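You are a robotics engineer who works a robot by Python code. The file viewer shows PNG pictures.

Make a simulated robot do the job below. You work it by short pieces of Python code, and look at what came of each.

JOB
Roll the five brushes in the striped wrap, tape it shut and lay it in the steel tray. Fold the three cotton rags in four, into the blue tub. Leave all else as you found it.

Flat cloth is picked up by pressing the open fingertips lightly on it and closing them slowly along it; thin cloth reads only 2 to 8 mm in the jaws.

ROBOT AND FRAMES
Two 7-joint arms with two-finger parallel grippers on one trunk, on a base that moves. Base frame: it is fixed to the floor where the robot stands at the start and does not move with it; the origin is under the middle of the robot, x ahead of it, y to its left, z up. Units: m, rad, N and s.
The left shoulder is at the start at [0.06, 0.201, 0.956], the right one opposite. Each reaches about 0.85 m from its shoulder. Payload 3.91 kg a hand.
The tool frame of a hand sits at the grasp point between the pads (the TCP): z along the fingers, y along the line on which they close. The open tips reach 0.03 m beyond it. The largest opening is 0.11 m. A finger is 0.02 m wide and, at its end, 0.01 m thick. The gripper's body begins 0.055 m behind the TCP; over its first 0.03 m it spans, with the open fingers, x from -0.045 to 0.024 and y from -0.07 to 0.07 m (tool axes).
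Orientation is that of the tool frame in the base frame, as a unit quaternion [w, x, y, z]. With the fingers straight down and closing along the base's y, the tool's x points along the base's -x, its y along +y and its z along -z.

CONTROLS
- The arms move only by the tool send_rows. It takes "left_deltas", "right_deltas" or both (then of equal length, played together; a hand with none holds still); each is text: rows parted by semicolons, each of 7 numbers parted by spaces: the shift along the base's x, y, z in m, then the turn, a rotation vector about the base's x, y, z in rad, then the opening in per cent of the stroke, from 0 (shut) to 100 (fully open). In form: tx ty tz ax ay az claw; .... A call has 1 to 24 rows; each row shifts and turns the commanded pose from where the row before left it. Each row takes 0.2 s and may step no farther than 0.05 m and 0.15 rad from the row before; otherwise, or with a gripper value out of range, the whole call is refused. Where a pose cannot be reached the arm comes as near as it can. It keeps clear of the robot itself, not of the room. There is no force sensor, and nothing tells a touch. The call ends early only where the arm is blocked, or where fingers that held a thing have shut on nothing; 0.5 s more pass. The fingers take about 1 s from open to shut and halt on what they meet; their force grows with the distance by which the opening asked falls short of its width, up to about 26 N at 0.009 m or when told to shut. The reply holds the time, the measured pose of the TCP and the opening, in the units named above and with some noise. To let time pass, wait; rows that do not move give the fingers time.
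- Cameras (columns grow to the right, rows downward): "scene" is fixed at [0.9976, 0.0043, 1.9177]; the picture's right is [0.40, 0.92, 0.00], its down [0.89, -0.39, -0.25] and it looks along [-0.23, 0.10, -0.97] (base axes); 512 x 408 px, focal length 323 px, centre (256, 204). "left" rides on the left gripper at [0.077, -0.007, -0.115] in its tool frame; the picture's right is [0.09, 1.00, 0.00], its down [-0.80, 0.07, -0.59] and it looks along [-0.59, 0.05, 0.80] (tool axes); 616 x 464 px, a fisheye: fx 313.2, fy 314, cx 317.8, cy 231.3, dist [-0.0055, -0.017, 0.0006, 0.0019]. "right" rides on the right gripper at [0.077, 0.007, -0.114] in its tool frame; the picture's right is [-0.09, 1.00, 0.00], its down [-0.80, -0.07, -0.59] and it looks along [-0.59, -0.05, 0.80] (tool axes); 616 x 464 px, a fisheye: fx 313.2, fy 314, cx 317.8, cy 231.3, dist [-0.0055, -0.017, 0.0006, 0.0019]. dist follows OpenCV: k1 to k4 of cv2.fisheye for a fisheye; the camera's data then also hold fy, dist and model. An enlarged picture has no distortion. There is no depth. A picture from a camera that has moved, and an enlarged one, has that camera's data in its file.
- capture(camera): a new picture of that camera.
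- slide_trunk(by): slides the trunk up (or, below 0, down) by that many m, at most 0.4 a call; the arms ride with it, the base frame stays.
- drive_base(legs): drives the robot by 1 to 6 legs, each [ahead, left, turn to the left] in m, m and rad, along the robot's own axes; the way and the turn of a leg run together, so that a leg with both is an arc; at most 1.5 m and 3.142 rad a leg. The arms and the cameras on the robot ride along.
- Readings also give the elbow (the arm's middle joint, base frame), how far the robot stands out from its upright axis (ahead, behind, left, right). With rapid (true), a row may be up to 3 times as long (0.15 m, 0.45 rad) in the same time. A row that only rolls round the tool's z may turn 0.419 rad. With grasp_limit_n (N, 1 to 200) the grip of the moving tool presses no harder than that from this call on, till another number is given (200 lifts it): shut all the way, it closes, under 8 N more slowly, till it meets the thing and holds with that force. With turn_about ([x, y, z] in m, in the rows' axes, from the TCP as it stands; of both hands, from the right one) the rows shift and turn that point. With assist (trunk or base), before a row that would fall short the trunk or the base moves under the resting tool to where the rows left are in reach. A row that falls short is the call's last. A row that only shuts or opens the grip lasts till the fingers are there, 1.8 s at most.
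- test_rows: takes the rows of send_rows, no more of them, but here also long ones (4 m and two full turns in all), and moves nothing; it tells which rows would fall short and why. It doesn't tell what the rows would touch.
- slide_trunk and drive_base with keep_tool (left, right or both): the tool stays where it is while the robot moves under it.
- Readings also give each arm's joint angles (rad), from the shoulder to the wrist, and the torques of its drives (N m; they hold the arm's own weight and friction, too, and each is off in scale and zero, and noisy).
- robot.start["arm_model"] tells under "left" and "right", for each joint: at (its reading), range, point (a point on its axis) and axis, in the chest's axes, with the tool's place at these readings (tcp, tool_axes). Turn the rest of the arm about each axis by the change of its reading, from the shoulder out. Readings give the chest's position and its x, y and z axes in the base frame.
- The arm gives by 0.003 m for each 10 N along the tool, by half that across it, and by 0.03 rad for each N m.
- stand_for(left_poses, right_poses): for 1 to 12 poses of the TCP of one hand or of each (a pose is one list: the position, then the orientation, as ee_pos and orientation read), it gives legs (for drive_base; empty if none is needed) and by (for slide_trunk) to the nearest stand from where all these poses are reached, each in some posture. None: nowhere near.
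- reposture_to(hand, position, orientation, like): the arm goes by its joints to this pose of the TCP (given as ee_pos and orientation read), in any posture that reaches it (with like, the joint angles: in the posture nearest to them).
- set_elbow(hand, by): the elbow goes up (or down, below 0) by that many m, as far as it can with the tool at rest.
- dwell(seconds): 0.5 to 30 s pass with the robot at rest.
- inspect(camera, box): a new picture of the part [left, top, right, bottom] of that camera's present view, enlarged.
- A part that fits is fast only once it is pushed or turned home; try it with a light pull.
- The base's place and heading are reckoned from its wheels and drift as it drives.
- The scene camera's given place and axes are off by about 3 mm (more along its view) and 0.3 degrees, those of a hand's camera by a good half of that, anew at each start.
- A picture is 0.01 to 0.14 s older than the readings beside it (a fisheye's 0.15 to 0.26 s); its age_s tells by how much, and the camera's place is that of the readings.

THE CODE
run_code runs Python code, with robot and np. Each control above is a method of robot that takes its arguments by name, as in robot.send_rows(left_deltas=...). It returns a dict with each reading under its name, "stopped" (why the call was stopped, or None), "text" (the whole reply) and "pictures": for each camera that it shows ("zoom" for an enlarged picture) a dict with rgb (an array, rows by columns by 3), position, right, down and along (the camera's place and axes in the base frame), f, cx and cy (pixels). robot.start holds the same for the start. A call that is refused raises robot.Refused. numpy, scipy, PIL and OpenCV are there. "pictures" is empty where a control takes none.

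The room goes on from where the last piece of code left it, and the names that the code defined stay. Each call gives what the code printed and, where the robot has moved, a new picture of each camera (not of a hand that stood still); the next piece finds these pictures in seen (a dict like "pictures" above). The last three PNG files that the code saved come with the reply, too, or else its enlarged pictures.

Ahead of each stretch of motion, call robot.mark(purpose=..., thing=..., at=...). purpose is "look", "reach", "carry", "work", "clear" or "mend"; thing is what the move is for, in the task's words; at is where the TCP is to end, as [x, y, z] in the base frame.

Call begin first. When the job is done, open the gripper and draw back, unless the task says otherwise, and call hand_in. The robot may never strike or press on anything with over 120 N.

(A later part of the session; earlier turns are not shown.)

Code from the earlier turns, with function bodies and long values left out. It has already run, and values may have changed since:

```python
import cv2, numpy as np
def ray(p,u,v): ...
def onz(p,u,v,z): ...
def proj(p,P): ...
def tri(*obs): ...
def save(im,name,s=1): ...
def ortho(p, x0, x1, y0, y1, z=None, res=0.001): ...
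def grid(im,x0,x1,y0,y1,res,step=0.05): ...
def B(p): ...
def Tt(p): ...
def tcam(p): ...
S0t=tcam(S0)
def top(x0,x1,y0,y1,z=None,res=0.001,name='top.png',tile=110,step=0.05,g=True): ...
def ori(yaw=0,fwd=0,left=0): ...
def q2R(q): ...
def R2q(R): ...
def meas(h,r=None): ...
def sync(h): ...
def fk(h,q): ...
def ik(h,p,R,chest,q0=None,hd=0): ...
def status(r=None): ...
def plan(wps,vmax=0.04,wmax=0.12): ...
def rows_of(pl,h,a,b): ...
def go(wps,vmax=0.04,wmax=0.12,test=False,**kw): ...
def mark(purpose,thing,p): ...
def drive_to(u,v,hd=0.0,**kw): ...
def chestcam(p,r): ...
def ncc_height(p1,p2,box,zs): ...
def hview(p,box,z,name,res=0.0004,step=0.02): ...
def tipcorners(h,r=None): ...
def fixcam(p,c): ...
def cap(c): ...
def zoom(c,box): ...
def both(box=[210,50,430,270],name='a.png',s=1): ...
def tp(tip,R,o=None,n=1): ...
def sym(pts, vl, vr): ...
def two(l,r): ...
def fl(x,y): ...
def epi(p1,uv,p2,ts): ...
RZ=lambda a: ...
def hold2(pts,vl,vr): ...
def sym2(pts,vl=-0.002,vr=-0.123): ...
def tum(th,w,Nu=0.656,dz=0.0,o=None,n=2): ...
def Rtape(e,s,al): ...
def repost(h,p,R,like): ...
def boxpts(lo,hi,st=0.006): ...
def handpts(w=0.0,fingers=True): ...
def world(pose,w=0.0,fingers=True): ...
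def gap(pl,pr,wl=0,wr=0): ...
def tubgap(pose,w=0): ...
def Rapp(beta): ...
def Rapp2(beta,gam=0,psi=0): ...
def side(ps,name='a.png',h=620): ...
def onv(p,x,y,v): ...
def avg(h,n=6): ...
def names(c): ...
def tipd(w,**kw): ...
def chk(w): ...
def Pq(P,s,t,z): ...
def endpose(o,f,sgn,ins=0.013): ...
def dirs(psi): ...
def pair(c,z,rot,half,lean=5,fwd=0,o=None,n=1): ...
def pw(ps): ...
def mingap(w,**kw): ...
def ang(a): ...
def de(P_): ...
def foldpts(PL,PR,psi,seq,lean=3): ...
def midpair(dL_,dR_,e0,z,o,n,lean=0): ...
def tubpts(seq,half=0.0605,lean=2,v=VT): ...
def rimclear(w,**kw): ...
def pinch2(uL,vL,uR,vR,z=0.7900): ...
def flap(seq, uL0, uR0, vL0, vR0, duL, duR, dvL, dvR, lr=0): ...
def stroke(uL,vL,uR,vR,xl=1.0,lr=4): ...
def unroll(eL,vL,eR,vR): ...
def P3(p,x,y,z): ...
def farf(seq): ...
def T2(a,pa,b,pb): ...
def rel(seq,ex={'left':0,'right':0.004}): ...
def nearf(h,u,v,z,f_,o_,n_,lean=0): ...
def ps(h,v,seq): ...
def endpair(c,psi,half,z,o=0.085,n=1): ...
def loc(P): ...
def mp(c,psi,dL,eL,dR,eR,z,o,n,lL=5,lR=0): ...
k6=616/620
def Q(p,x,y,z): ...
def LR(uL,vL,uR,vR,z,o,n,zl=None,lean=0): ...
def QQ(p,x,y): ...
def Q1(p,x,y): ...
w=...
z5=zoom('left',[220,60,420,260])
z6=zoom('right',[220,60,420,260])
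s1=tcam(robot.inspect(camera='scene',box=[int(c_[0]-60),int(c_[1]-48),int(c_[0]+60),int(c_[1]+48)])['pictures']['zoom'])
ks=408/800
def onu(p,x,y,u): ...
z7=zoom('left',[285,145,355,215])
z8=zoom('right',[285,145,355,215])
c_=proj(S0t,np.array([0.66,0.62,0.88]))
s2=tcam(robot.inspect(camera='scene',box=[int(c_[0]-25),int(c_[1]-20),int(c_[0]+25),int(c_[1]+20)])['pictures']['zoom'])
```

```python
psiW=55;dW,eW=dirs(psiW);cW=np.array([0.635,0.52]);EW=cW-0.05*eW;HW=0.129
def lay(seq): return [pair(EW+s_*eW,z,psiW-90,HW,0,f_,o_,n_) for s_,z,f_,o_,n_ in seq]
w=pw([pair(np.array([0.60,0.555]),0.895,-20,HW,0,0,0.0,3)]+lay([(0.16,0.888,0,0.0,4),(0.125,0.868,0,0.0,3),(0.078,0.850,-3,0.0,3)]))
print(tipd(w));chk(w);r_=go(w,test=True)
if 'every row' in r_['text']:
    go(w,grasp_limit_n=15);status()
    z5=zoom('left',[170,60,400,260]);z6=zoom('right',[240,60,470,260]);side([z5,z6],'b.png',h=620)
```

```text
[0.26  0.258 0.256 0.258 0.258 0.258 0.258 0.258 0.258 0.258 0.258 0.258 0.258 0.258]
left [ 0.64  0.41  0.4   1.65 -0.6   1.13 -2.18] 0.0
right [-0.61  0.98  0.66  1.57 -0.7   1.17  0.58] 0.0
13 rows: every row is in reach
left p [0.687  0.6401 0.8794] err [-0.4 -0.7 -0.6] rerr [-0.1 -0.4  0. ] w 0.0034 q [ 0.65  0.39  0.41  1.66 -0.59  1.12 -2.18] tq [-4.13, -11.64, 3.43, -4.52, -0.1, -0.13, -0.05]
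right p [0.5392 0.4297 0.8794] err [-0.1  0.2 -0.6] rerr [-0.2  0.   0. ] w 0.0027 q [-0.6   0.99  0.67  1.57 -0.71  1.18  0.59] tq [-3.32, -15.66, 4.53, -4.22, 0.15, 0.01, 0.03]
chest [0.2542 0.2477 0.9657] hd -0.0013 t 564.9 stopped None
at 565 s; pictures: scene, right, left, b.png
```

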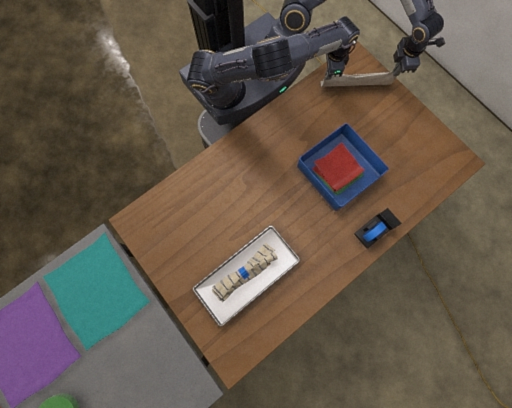

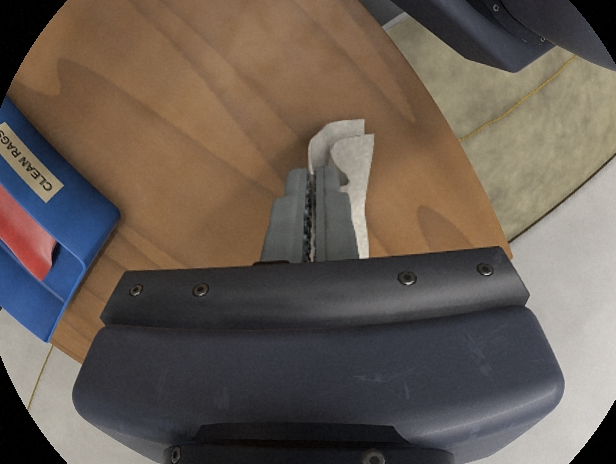

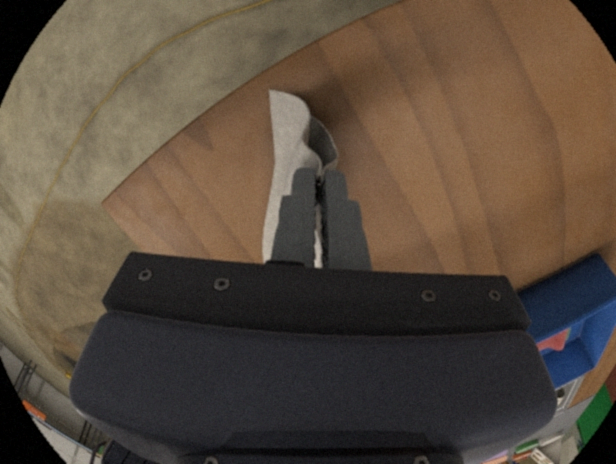

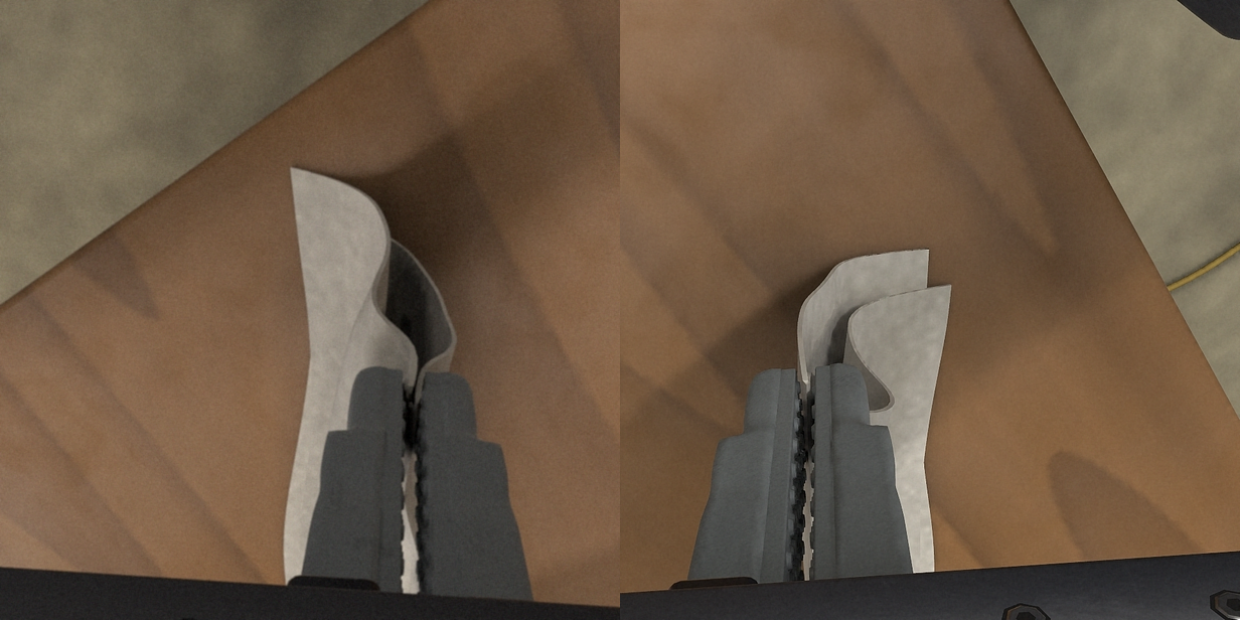

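```python
w=pw(lay([(0.04,0.815,-6,0.0,3),(0.012,0.786,-10,0.0,3),(-0.002,0.774,-12,0.0,2)]))
go(w,grasp_limit_n=15);status()
z5=zoom('left',[130,80,380,260]);z6=zoom('right',[260,80,510,260]);side([z5,z6],'b.png',h=560)
top(0.46,0.80,0.35,0.72,res=0.0004,name='c.png')
```

```text
left p [0.7565 0.5912 0.8026] err [-0.2 -1.  -0.7] rerr [-0.2 -0.1  0. ] w 0.0034 q [ 0.42  0.76  0.35  1.43 -0.78  1.23 -1.94] tq [-6.18, -13.96, 3.13, -4.14, -0.2, 0.11, -0.08]
right p [0.6087 0.3804 0.803 ] err [ 0.  -0.5 -0.3] rerr [ 0.1 -0.   0.1] w 0.0027 q [-0.31  1.1   0.65  1.6  -0.75  1.03  0.35] tq [-4.98, -16.36, 5.33, -3.21, 0.24, 0.08, 0.01]
chest [0.2548 0.2474 0.9658] hd -0.0013 t 567.0 stopped None
at 567 s; pictures: scene, right, left, b.png, c.png
```

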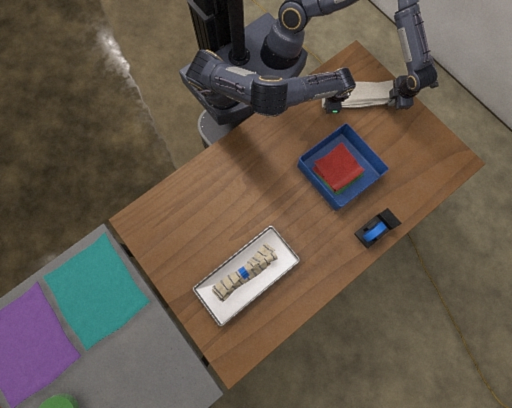

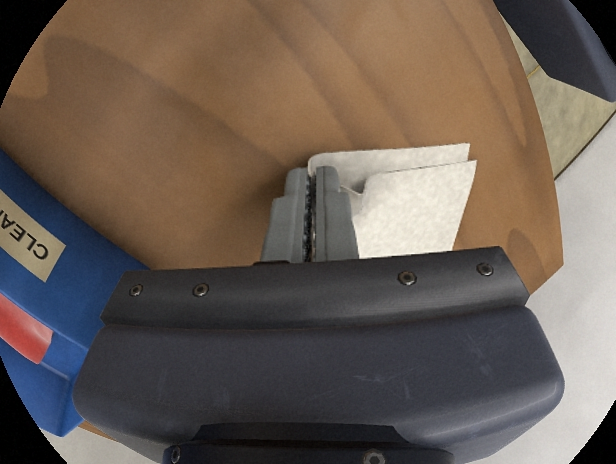

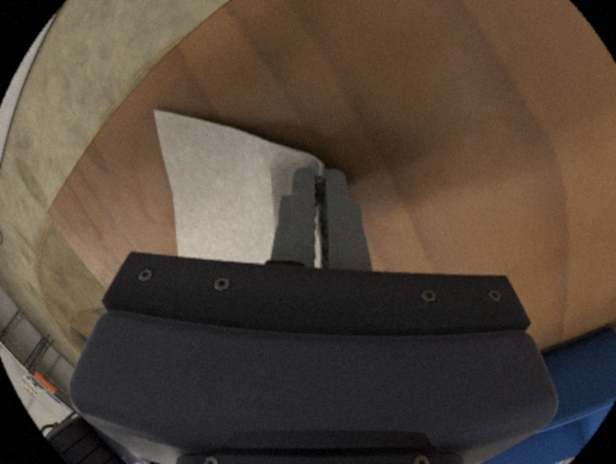

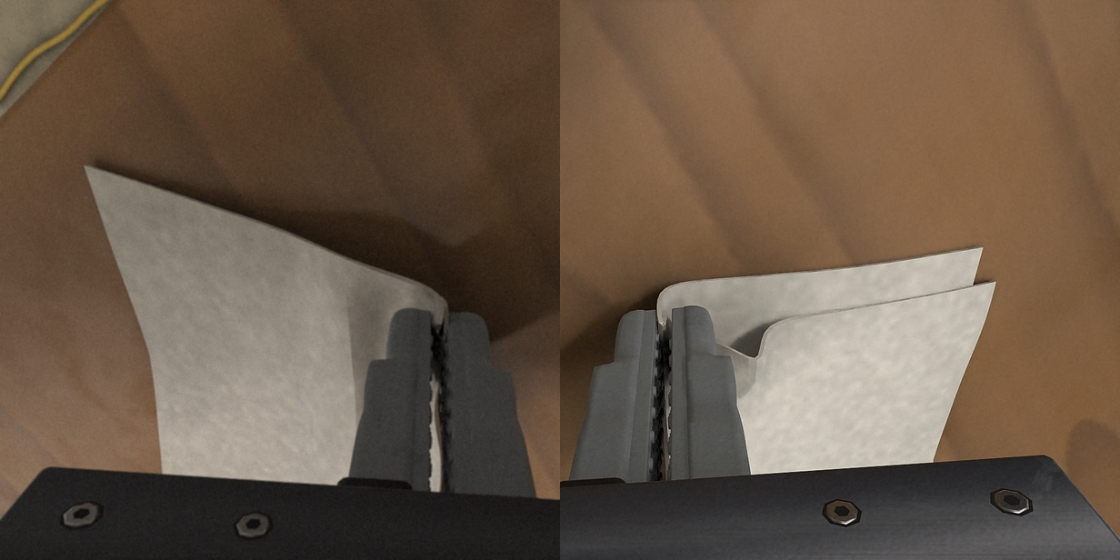

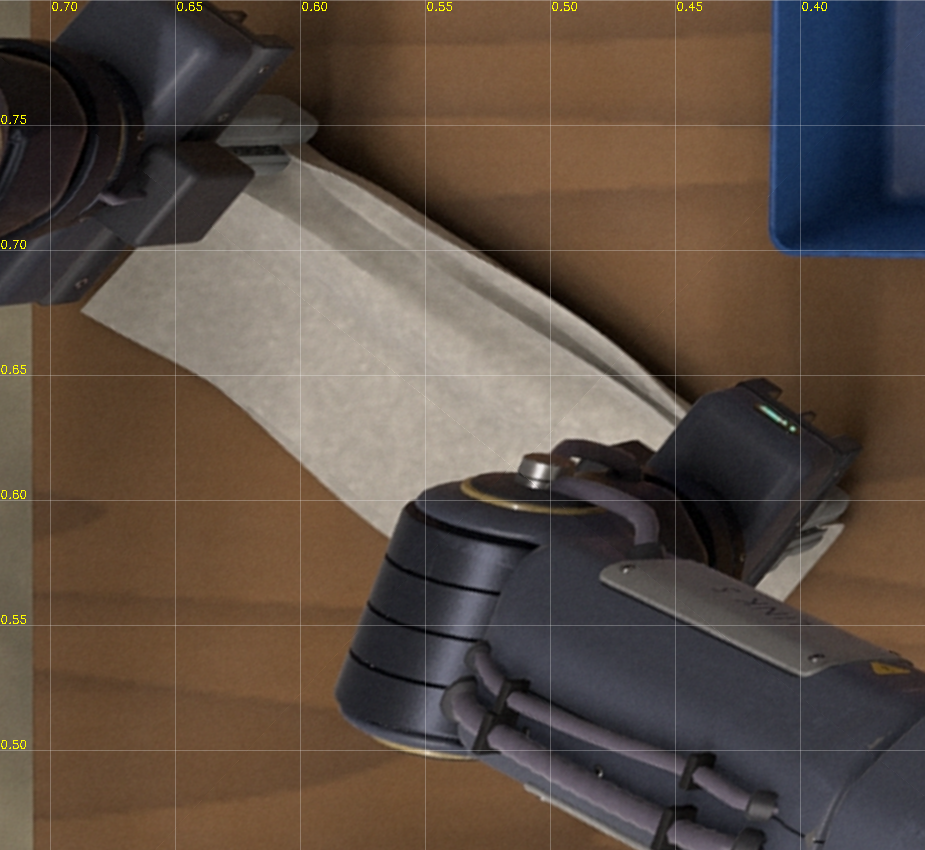

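```python
w=pw(lay([(-0.011,0.774,-10,0.024,3),(-0.026,0.772,-6,0.024,2),(-0.05,0.7715,-1,0.026,3),(-0.046,0.80,0,0.045,2)]))
print(rimclear(w));r_=go(w,test=True)
if 'every row' in r_['text'] and rimclear(w)>0.008:
    mark('clear','white rag: stroke the fold down',[0.783,0.57,0.83])
    go(w);status()
    z5=zoom('left',[110,80,360,260]);z6=zoom('right',[280,80,530,260]);side([z5,z6],'b.png',h=560)
    top(0.46,0.80,0.35,0.72,res=0.0004,name='c.png')
```

```text
0.0115
10 rows: every row is in reach
left p [0.7876 0.5705 0.8297] err [-0.  -0.2 -0.3] rerr [-0.4 -0.   0.1] w 0.0456 q [ 0.46  0.71  0.43  1.42 -0.7   1.11 -1.98] tq [-6.24, -13.16, 4.55, -3.97, -0.05, -0.13, 0.05]
right p [0.6396 0.3593 0.8298] err [-0.1  0.  -0.2] rerr [-0.1 -0.3  0. ] w 0.0449 q [-0.4   1.    0.56  1.58 -0.82  1.11  0.39] tq [-4.79, -15.9, 4.85, -4.26, 0.05, -0.07, -0.02]
chest [0.2548 0.2475 0.9658] hd -0.0013 t 569.6 stopped None
at 570 s; pictures: scene, right, left, b.png, c.png
```

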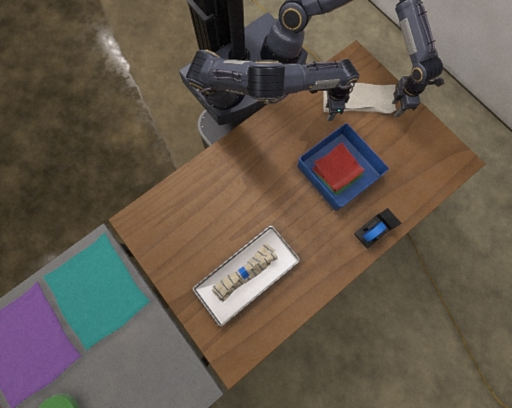

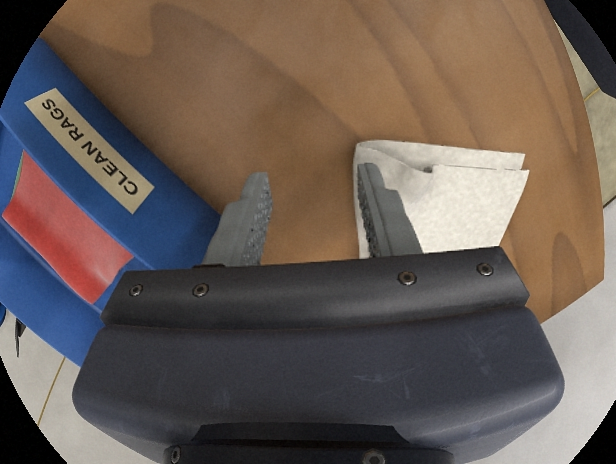

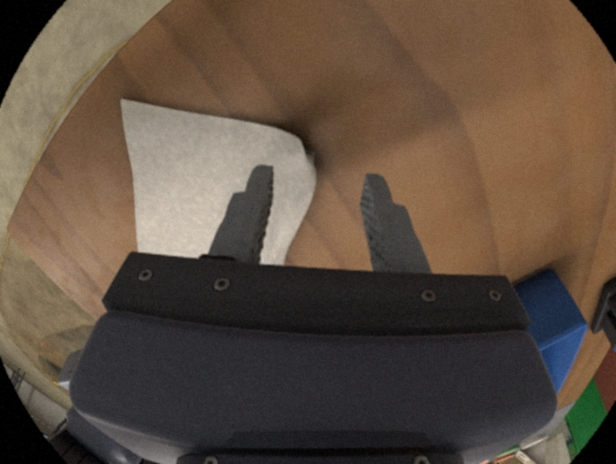

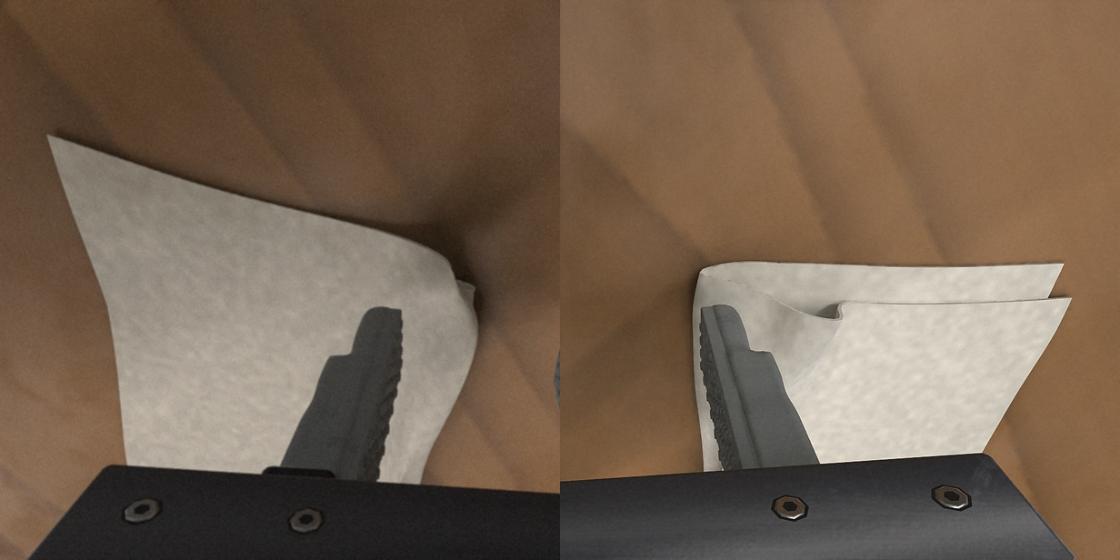

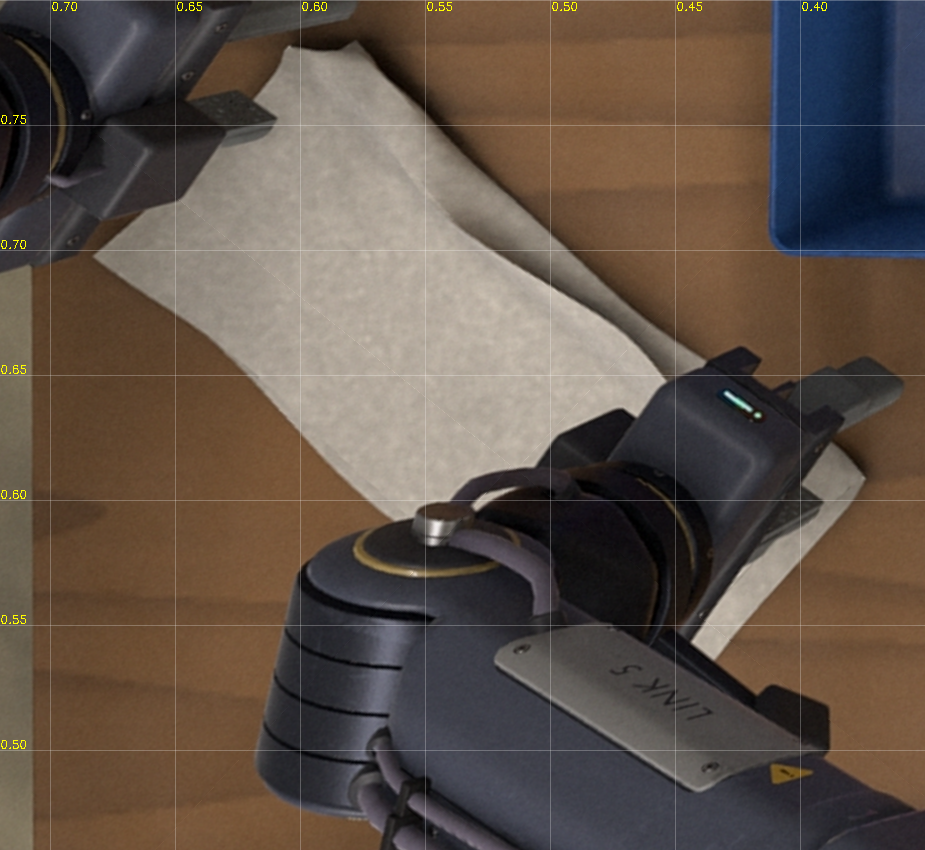

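```python
pl_=cap('left');pr_=cap('right')
cc=np.array([0.655,0.52]);psi2=49;dv,ev=dirs(psi2)
def loc(P): return np.round([(P[:2]-cc)@dv,(P[:2]-cc)@ev],4)
print('L top corner',loc(onz(pl_,121,98,0.766)),'B end',loc(onz(pl_,303,141,0.77)),loc(onz(pl_,315,156,0.768)),'open edge',[loc(onz(pl_,*q,0.765)) for q in [(133,180),(137,250)]],'B',[loc(onz(pl_,*q,0.77)) for q in [(316,185),(286,260)]])
print('R bottom corner',loc(onz(pr_,525,153,0.763)),'top',loc(onz(pr_,529,170,0.765)),'B end',loc(onz(pr_,357,143,0.767)),'open edge',loc(onz(pr_,500,245,0.765)),'B',loc(onz(pr_,359,255,0.77)))
def S(x,y): return loc(np.array([0.80-y*0.0004+0.002,0.72-x*0.0004-0.002]))
print('scene open',[S(*q) for q in [(93,256),(215,342),(285,413),(375,515)]],'top lobe',[S(*q) for q in [(460,230),(600,315),(660,375)]],'low lobe',[S(*q) for q in [(357,41),(480,165),(600,275),(700,355),(866,478)]])
for sep in (0.10,0.105,0.11):
    for lL,lR in ((2,6),(3,7),(4,8)):
        a,b=mp(cc,psi2,0,sep/2,0,-sep/2,0.76,0.07,1,lL,lR);print(sep,lL,lR,gap(a[:2],b[:2],0.07,0.07))
```

```text
L top corner [0.1518 0.0663] B end [ 0.1373 -0.0561] [ 0.1283 -0.0649] open edge [array([0.0906, 0.0617]), array([0.0219, 0.0695])] B [array([ 0.1097, -0.0691]), array([ 0.0435, -0.0589])]
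R bottom corner [-0.1473  0.0559] top [-0.1353  0.063 ] B end [-0.1441 -0.0687] open edge [-0.0652  0.0617] B [-0.0592 -0.0604]
scene open [array([0.1506, 0.0718]), array([0.0912, 0.0658]), array([0.0515, 0.0688]), array([-0.0025,  0.076 ])] top lobe [array([ 0.0466, -0.0323]), array([-0.0179, -0.0434]), array([-0.0518, -0.041 ])] low lobe [array([ 0.1273, -0.0624]), array([ 0.0577, -0.0572]), array([-0.0074, -0.0555]), array([-0.0586, -0.0576]), array([-0.141, -0.064])]
0.1 2 6 0.0029
0.1 3 7 0.0102
0.1 4 8 0.0184
0.105 2 6 0.0071
0.105 3 7 0.0151
0.105 4 8 0.0233
0.11 2 6 0.0119
0.11 3 7 0.0201
0.11 4 8 0.0283
at 570 s; pictures: none, as the robot has not moved
```

```python
G=(cc,psi2,0.003,0.064,-0.004,-0.045)
w=pw([pair(np.array([0.685,0.495]),0.805,-5,0.108,2,0,0.06,4),pair(np.array([0.657,0.518]),0.80,28,0.08,3,0,0.07,4),mp(*G,0.782,0.07,3,2,6)])
print(mingap(w),rimclear(w));chk(w);r_=go(w,test=True)
if 'every row' in r_['text'] and mingap(w)>0.006:
    mark('reach','white rag: middle line of the half-fold',[0.609,0.564,0.812])
    go(w);status()
    z5=zoom('left',[210,90,430,270]);z6=zoom('right',[210,90,430,270]);side([z5,z6],'b.png',h=620)
```

```text
0.0112 0.0051
left [ 0.45  0.3   0.14  2.12 -0.57  0.68 -0.66] 0.0
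right [-0.5   1.42  0.78  0.95 -0.95  1.35 -1.13] 0.0
13 rows: every row is in reach
left p [0.6075 0.565  0.8115] err [-0.4  0.  -0.5] rerr [-0.1 -0.1 -0.3] w 0.0683 q [ 0.46  0.29  0.16  2.13 -0.57  0.67 -0.66] tq [-3.64, -8.17, 1.86, -3.16, -0.07, -0.14, 0.08]
right p [0.6888 0.4851 0.8118] err [ 0.2 -0.2 -0. ] rerr [-0.2  0.   0. ] w 0.0697 q [-0.5   1.42  0.8   0.95 -0.96  1.36 -1.13] tq [-5.3, -19.61, 5.08, -3.54, 0.09, -0.12, -0.04]
chest [0.2543 0.2477 0.9655] hd -0.0013 t 573.6 stopped None
at 574 s; pictures: scene, right, left, b.png
```

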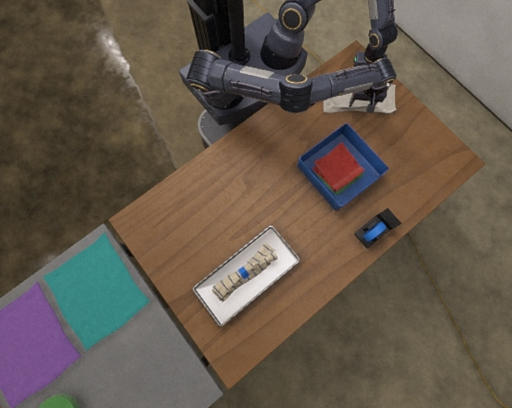

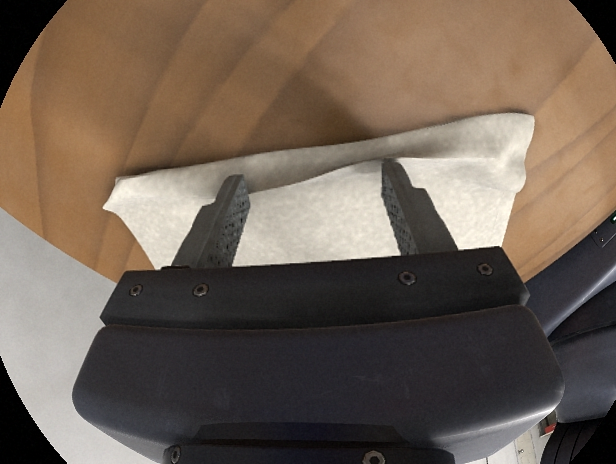

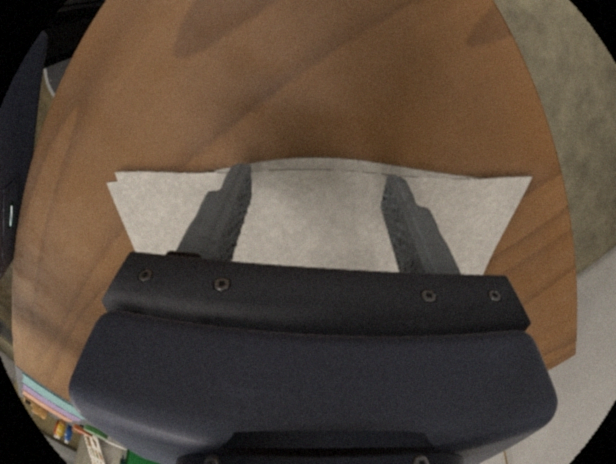

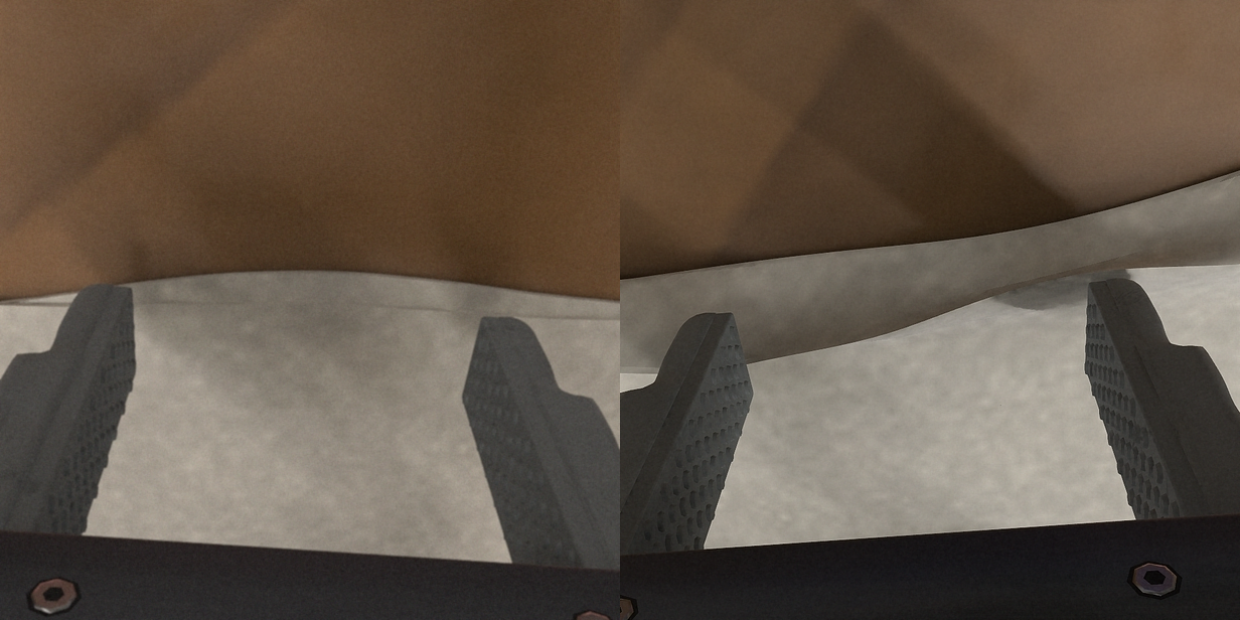

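```python
print('bottom',[Q(z5,*q,0.763) for q in [(135,280),(300,270),(490,286)]])
print('top',[Q(z5,*q,0.765) for q in [(140,304),(300,303),(470,310)]])
print('low lobe',[Q(z6,*q,0.765) for q in [(90,266),(300,243),(490,207)]])
for z in (0.772,0.78): print('top lobe',[Q(z6,*q,z) for q in [(135,360),(300,325),(490,270)]])
pl_=cap('left');pr_=cap('right')
print('Lcorners',[loc(onz(pl_,*q,0.765)) for q in [(115,171),(106,183),(532,177)]],'Rcorners',[loc(onz(pr_,*q,0.767)) for q in [(116,179),(102,208),(535,116)]])
print('Lsides',[loc(onz(pl_,*q,0.765)) for q in [(134,250),(485,271)]],'Rsides',[loc(onz(pr_,*q,0.765)) for q in [(155,268),(505,245)]])
```

```text
bottom [array([-0.0355,  0.069 ]), array([0.0012, 0.072 ]), array([0.0436, 0.069 ])]
top [array([-0.0346,  0.0641]), array([0.0013, 0.065 ]), array([0.0396, 0.064 ])]
low lobe [array([ 0.0379, -0.0606]), array([-0.0076, -0.0588]), array([-0.0473, -0.0605])]
top lobe [array([ 0.0332, -0.0399]), array([-0.0051, -0.0431]), array([-0.0461, -0.0501])]
top lobe [array([ 0.0303, -0.0452]), array([-0.0058, -0.0482]), array([-0.0446, -0.0548])]
Lcorners [array([-0.131 ,  0.0685]), array([-0.1426,  0.06  ]), array([0.1461, 0.07  ])] Rcorners [array([ 0.1233, -0.0662]), array([ 0.1509, -0.0472]), array([-0.1402, -0.0699])]
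Lsides [array([-0.1407, -0.0008]), array([ 0.1394, -0.018 ])] Rsides [array([0.1399, 0.0209]), array([-0.1445,  0.0412])]
at 574 s; pictures: none, as the robot has not moved
```

```python
def mp2(zl,zr,eR,o,n):
    a,_=mp(cc,psi2,0.002,0.0635,-0.001,-0.047,zl,o,n,2,6);_,b=mp(cc,psi2,0.002,0.0635,-0.001,eR,zr,o,n,2,6);return a,b
mark('work','white rag: pinch the middle line of the half-fold',[0.608,0.563,0.79])
w=pw([mp2(0.764,0.775,-0.044,0.07,2),mp2(0.760,0.7612,-0.047,0.07,3),mp2(0.760,0.7612,-0.047,0.07,1),mp2(0.7603,0.7615,-0.047,0.0,9)])
print(mingap(w))
go(w,grasp_limit_n=18);status()
z5=zoom('left',[265,130,375,240]);z6=zoom('right',[265,130,375,240]);side([z5,z6],'b.png',h=700)
```

```text
0.0099
left p [0.6084 0.5639 0.7924] err [0.8 0.  2.1] rerr [ 0.2 -0.4 -0.2] w 0.0041 q [ 0.44  0.35  0.12  2.14 -0.62  0.61 -0.57] tq [-2.62, -6.91, 0.64, -1.08, 0.01, 0.15, 0.01]
right p [0.6922 0.4866 0.795 ] err [0.1 0.3 3.7] rerr [ 0.5 -0.1 -0.1] w 0.0105 q [-0.48  1.46  0.81  0.94 -0.99  1.34 -1.17] tq [-3.61, -16.19, 2.61, -1.98, -0.32, 0.21, -0.04]
chest [0.2538 0.2474 0.9658] hd -0.0013 t 580.7 stopped None
at 581 s; pictures: scene, right, left, b.png
```

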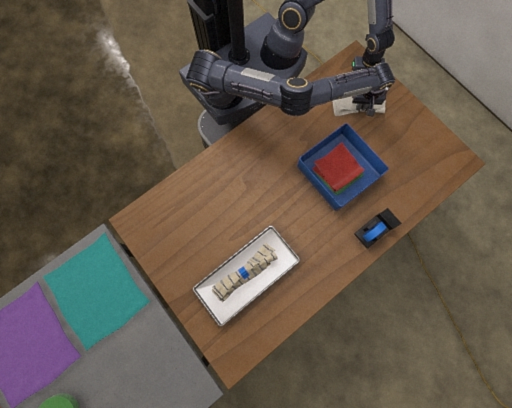

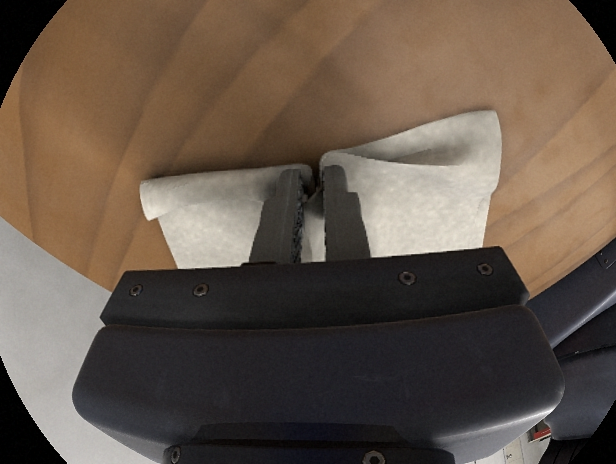

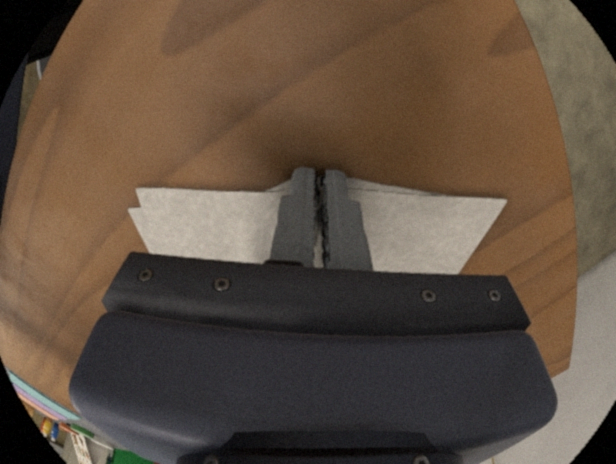

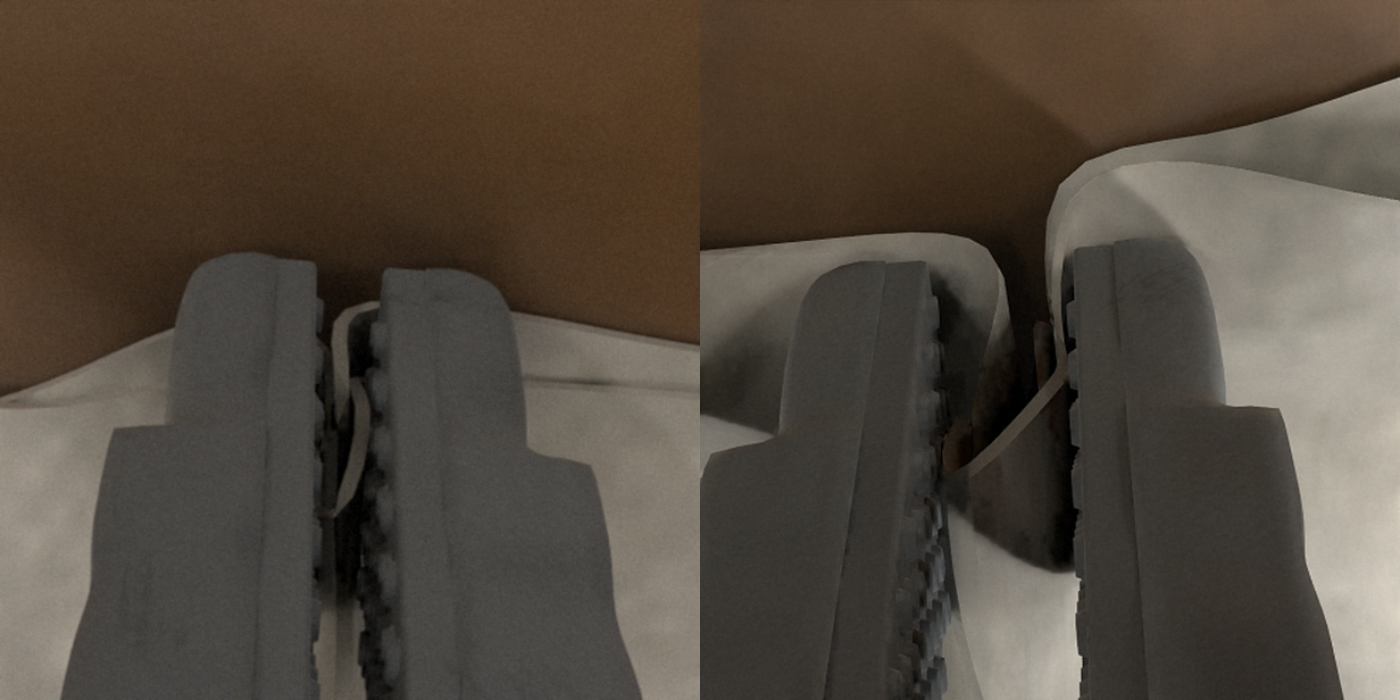

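```python
mark('work','white rag: second fold',[0.608,0.563,0.93])
w=pw([mp2(0.763,0.765,-0.047,0.0,2),mp2(0.774,0.775,-0.047,0.0,2),mp2(0.805,0.805,-0.047,0.0,3)])
go(w,grasp_limit_n=20);status()
z5=zoom('left',[210,90,430,270]);z6=zoom('right',[210,90,430,270]);side([z5,z6],'b.png',h=620)
```

```text
left p [0.6074 0.5634 0.8349] err [-0.3 -0.5 -0.1] rerr [ 0.2 -0.1 -0.2] w 0.0041 q [ 0.44  0.23  0.16  2.12 -0.52  0.74 -0.65] tq [-2.63, -8.07, 1.61, -3.45, -0.05, 0.2, -0.02]
right p [0.6918 0.4865 0.8345] err [-0.4  0.3 -0.3] rerr [0.1 0.2 0. ] w 0.0051 q [-0.51  1.41  0.83  0.9  -0.95  1.42 -1.18] tq [-4.49, -20.48, 4.54, -4.0, -0.23, 0.06, -0.08]
chest [0.2543 0.2477 0.9658] hd -0.0013 t 582.5 stopped None
at 583 s; pictures: scene, right, left, b.png
```

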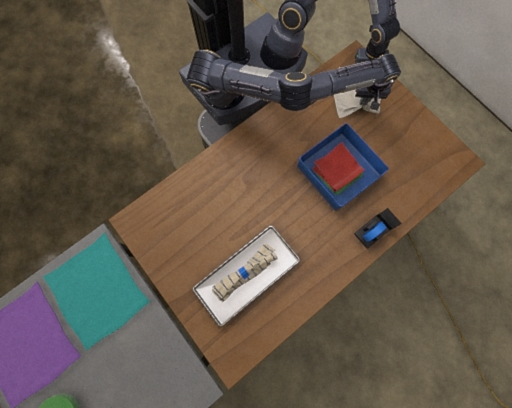

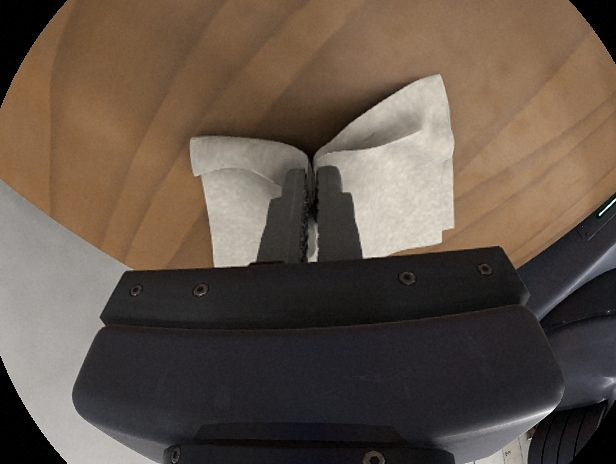

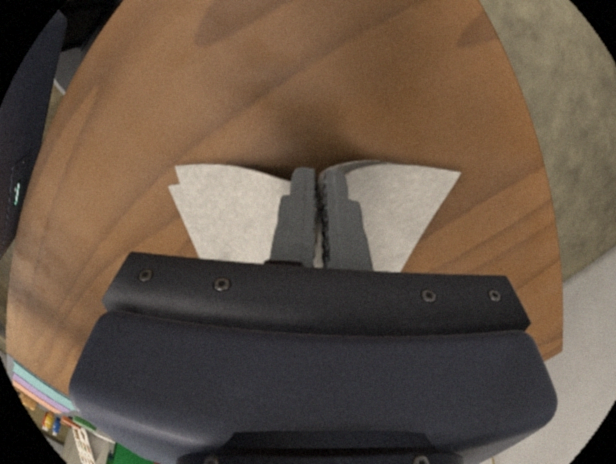

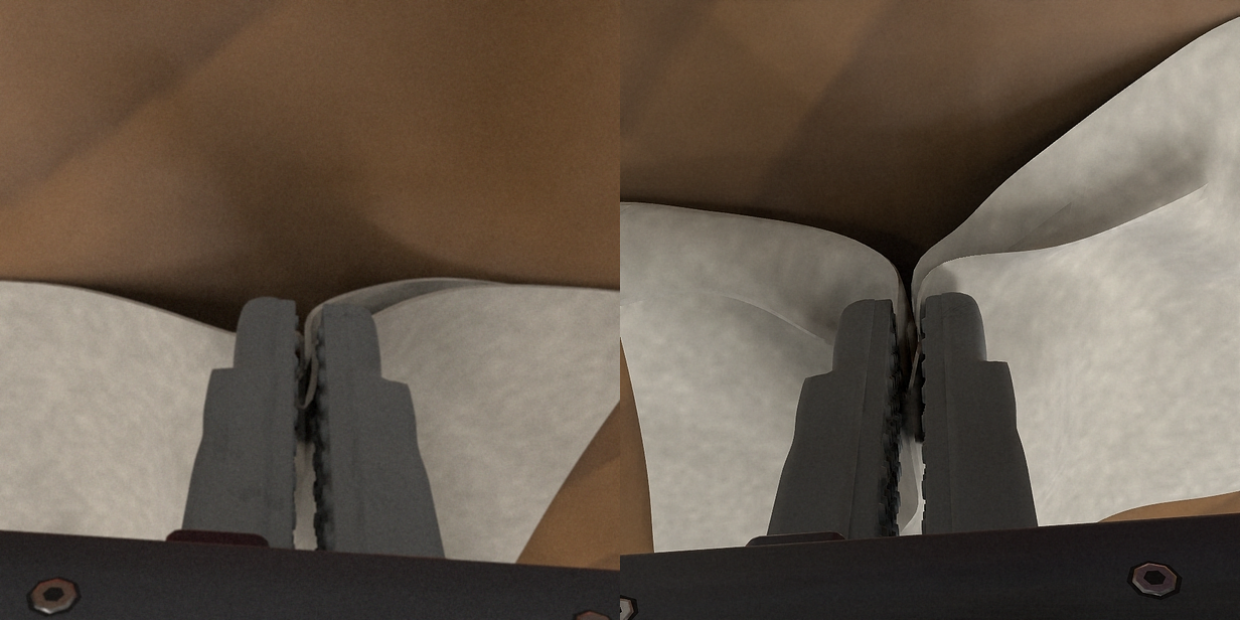

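```python
HF=0.0552;cm=cc+0.0005*dv+0.0083*ev
w=pw([pair(cm,0.85,47.5,HF,4,0,0.0,3),pair(cm+[-0.005,-0.005],0.90,46,HF,4,0,0.0,3),pair(np.array([0.62,0.43]),0.915,30,HF,4,0,0.0,3),pair(np.array([0.625,0.32]),0.915,12,HF,4,0,0.0,3),pair(np.array([0.675,0.25]),0.915,0,HF,4,0,0.0,4)])
print(mingap(w),tipd(w),rimclear(w));r_=go(w,test=True)
if 'every row' in r_['text'] and mingap(w)>0.006:
    mark('carry','white rag',[0.675,0.305,0.945])
    go(w,grasp_limit_n=20);status()
    z5=zoom('left',[210,70,430,270]);z6=zoom('right',[210,70,430,270]);side([z5,z6],'b.png',h=620)
    c_=proj(S0t,np.array([0.72,0.25,0.84]))
    s1=tcam(robot.inspect(camera='scene',box=[int(c_[0]-55),int(c_[1]-36),int(c_[0]+65),int(c_[1]+60)])['pictures']['zoom'])
    side([s1],'c.png',h=800)
```

```text
0.0112 [0.111 0.111 0.11  0.11  0.11  0.11  0.11  0.109 0.109 0.11  0.111 0.111 0.11  0.11  0.11  0.11  0.11 ] 0.0758
16 rows: every row is in reach
left p [0.6752 0.3066 0.9447] err [ 0.2 -0.7 -0.2] rerr [-0.2  0.1 -0.2] w 0.0041 q [-0.02  0.51  0.59  1.72 -0.55  1.21 -0.74] tq [-4.02, -10.19, 3.75, -4.93, -0.02, 0.06, -0.12]
right p [0.6751 0.1924 0.9444] err [ 0.1 -0.3 -0.5] rerr [ 0.1 -0.1  0.3] w 0.0051 q [ 0.15  0.62  0.9   1.71 -0.72  1.3  -0.59] tq [-3.73, -13.17, 4.66, -4.91, 0.0, 0.02, -0.01]
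chest [0.2545 0.2463 0.9656] hd -0.0013 t 587.1 stopped None
at 587 s; pictures: scene, right, left, b.png, c.png
```

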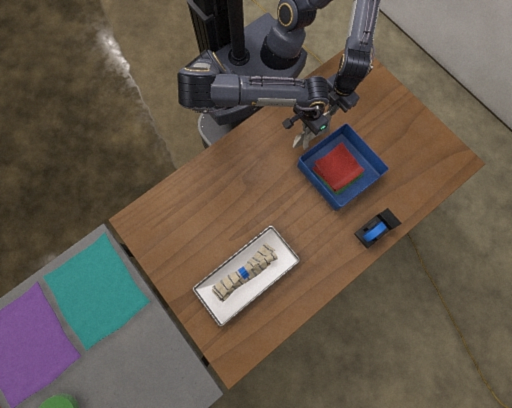

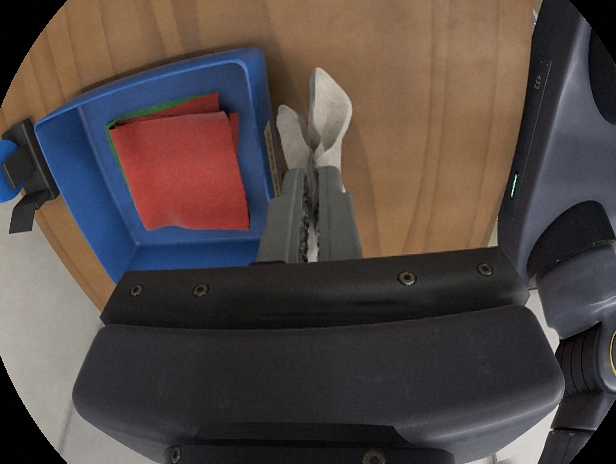

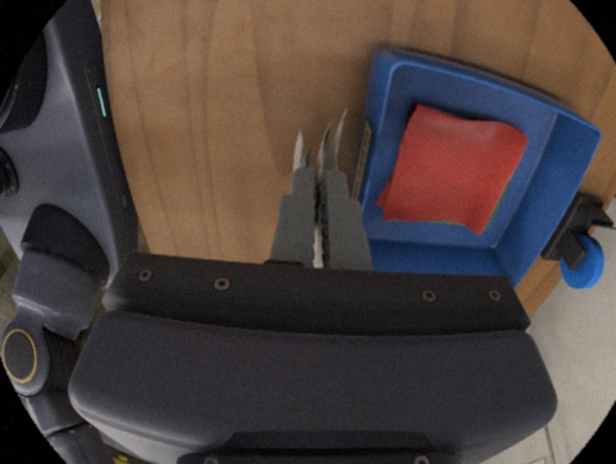

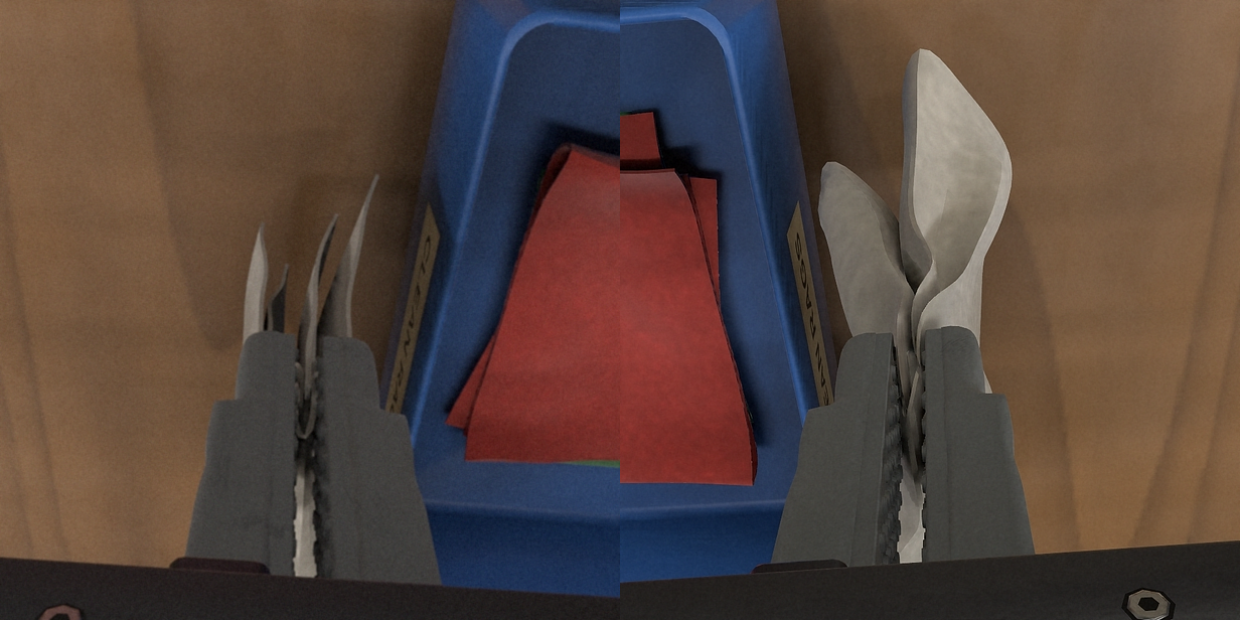

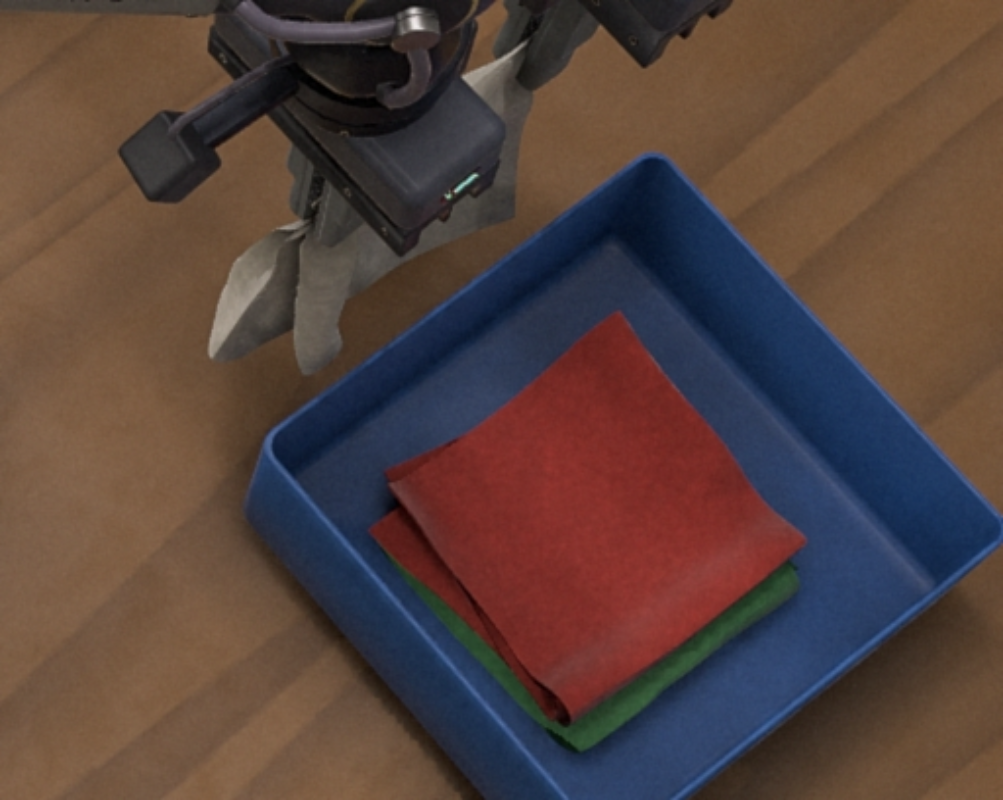

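```python
ks=408/800
print('red near-left corner',tri((s1,620*ks,311*ks),(z5,572*k6,146*k6)))
VW=0.255
w=tubpts([(0.735,0.912,0,0.0,3),(0.795,0.886,-3,0.0,3),(0.823,0.854,-5,0.0,3),(0.844,0.825,-6,0.0,3),(0.860,0.806,-6,0.0,3)],half=HF,lean=4,v=VW)
print(mingap(w),rimclear(w));r_=go(w,test=True)
if 'every row' in r_['text'] and rimclear(w)>0.004:
    mark('carry','white rag',[0.863,0.312,0.836])
    go(w,grasp_limit_n=20);status()
    z5=zoom('left',[110,70,410,270]);z6=zoom('right',[220,70,520,270]);side([z5,z6],'b.png',h=520)
```

```text
red near-left corner (array([0.7579, 0.3231, 0.7964]), [0.001, 0.001])
0.0125 0.035
15 rows: every row is in reach
left p [0.8625 0.312  0.8354] err [-0.7 -0.3 -0.4] rerr [ 0.2 -0.4  0.1] w 0.0041 q [-0.06  1.12  0.45  0.91 -0.65  1.4  -1.06] tq [-7.57, -15.97, 3.76, -3.81, -0.01, -0.04, 0.01]
right p [0.863  0.1976 0.8353] err [-0.1 -0.1 -0.5] rerr [ 0.1 -0.   0. ] w 0.0051 q [-0.01  1.21  0.7   0.86 -0.87  1.49 -0.97] tq [-5.92, -20.45, 4.37, -3.6, 0.0, 0.01, -0.05]
chest [0.2555 0.2463 0.9657] hd -0.0013 t 590.6 stopped None
at 591 s; pictures: scene, right, left, b.png
```

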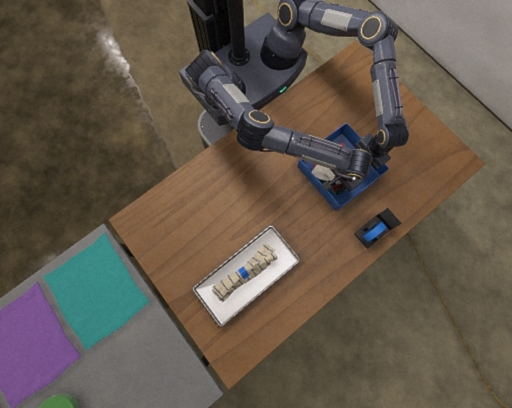

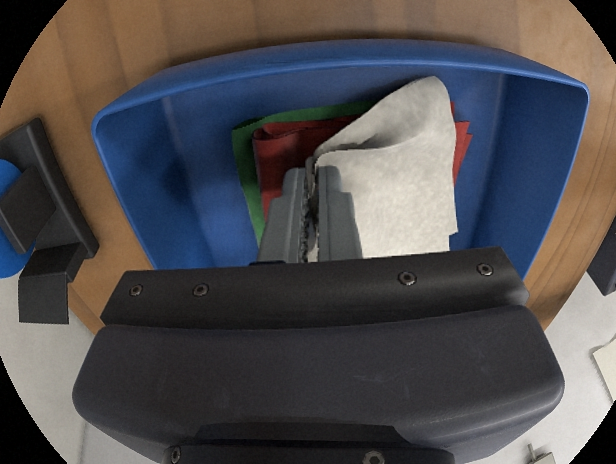

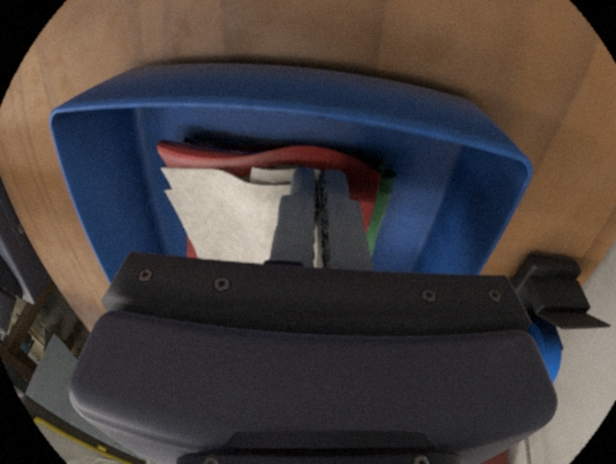

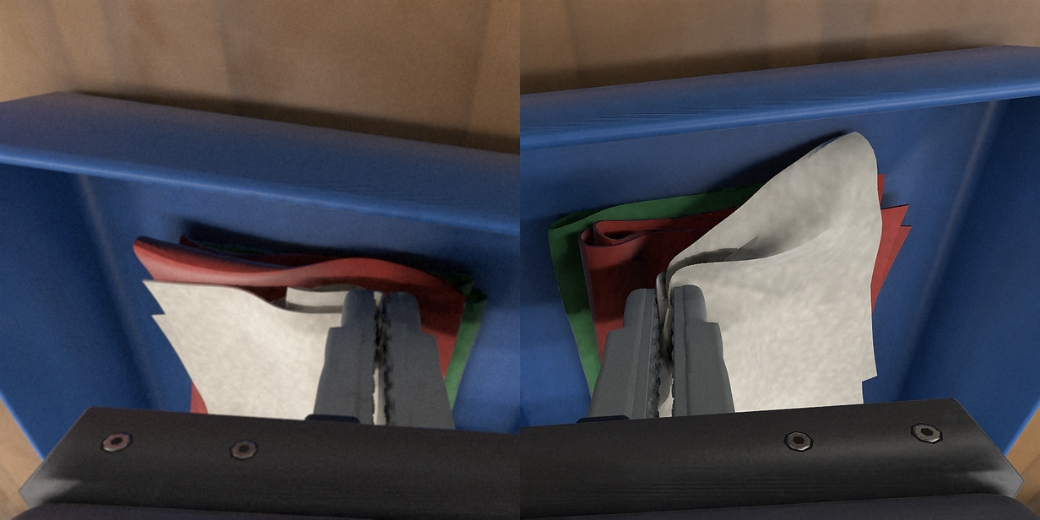

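```python
z5=zoom('left',[200,130,330,230]);z6=zoom('right',[290,90,440,200]);side([z5,z6],'b.png',h=620)
c_=proj(S0t,np.array([0.81,0.25,0.80]))
s1=tcam(robot.inspect(camera='scene',box=[int(c_[0]-38),int(c_[1]-32),int(c_[0]+38),int(c_[1]+30)])['pictures']['zoom'])
side([s1],'c.png',h=800)
```

```text
at 591 s; pictures: b.png, c.png
```

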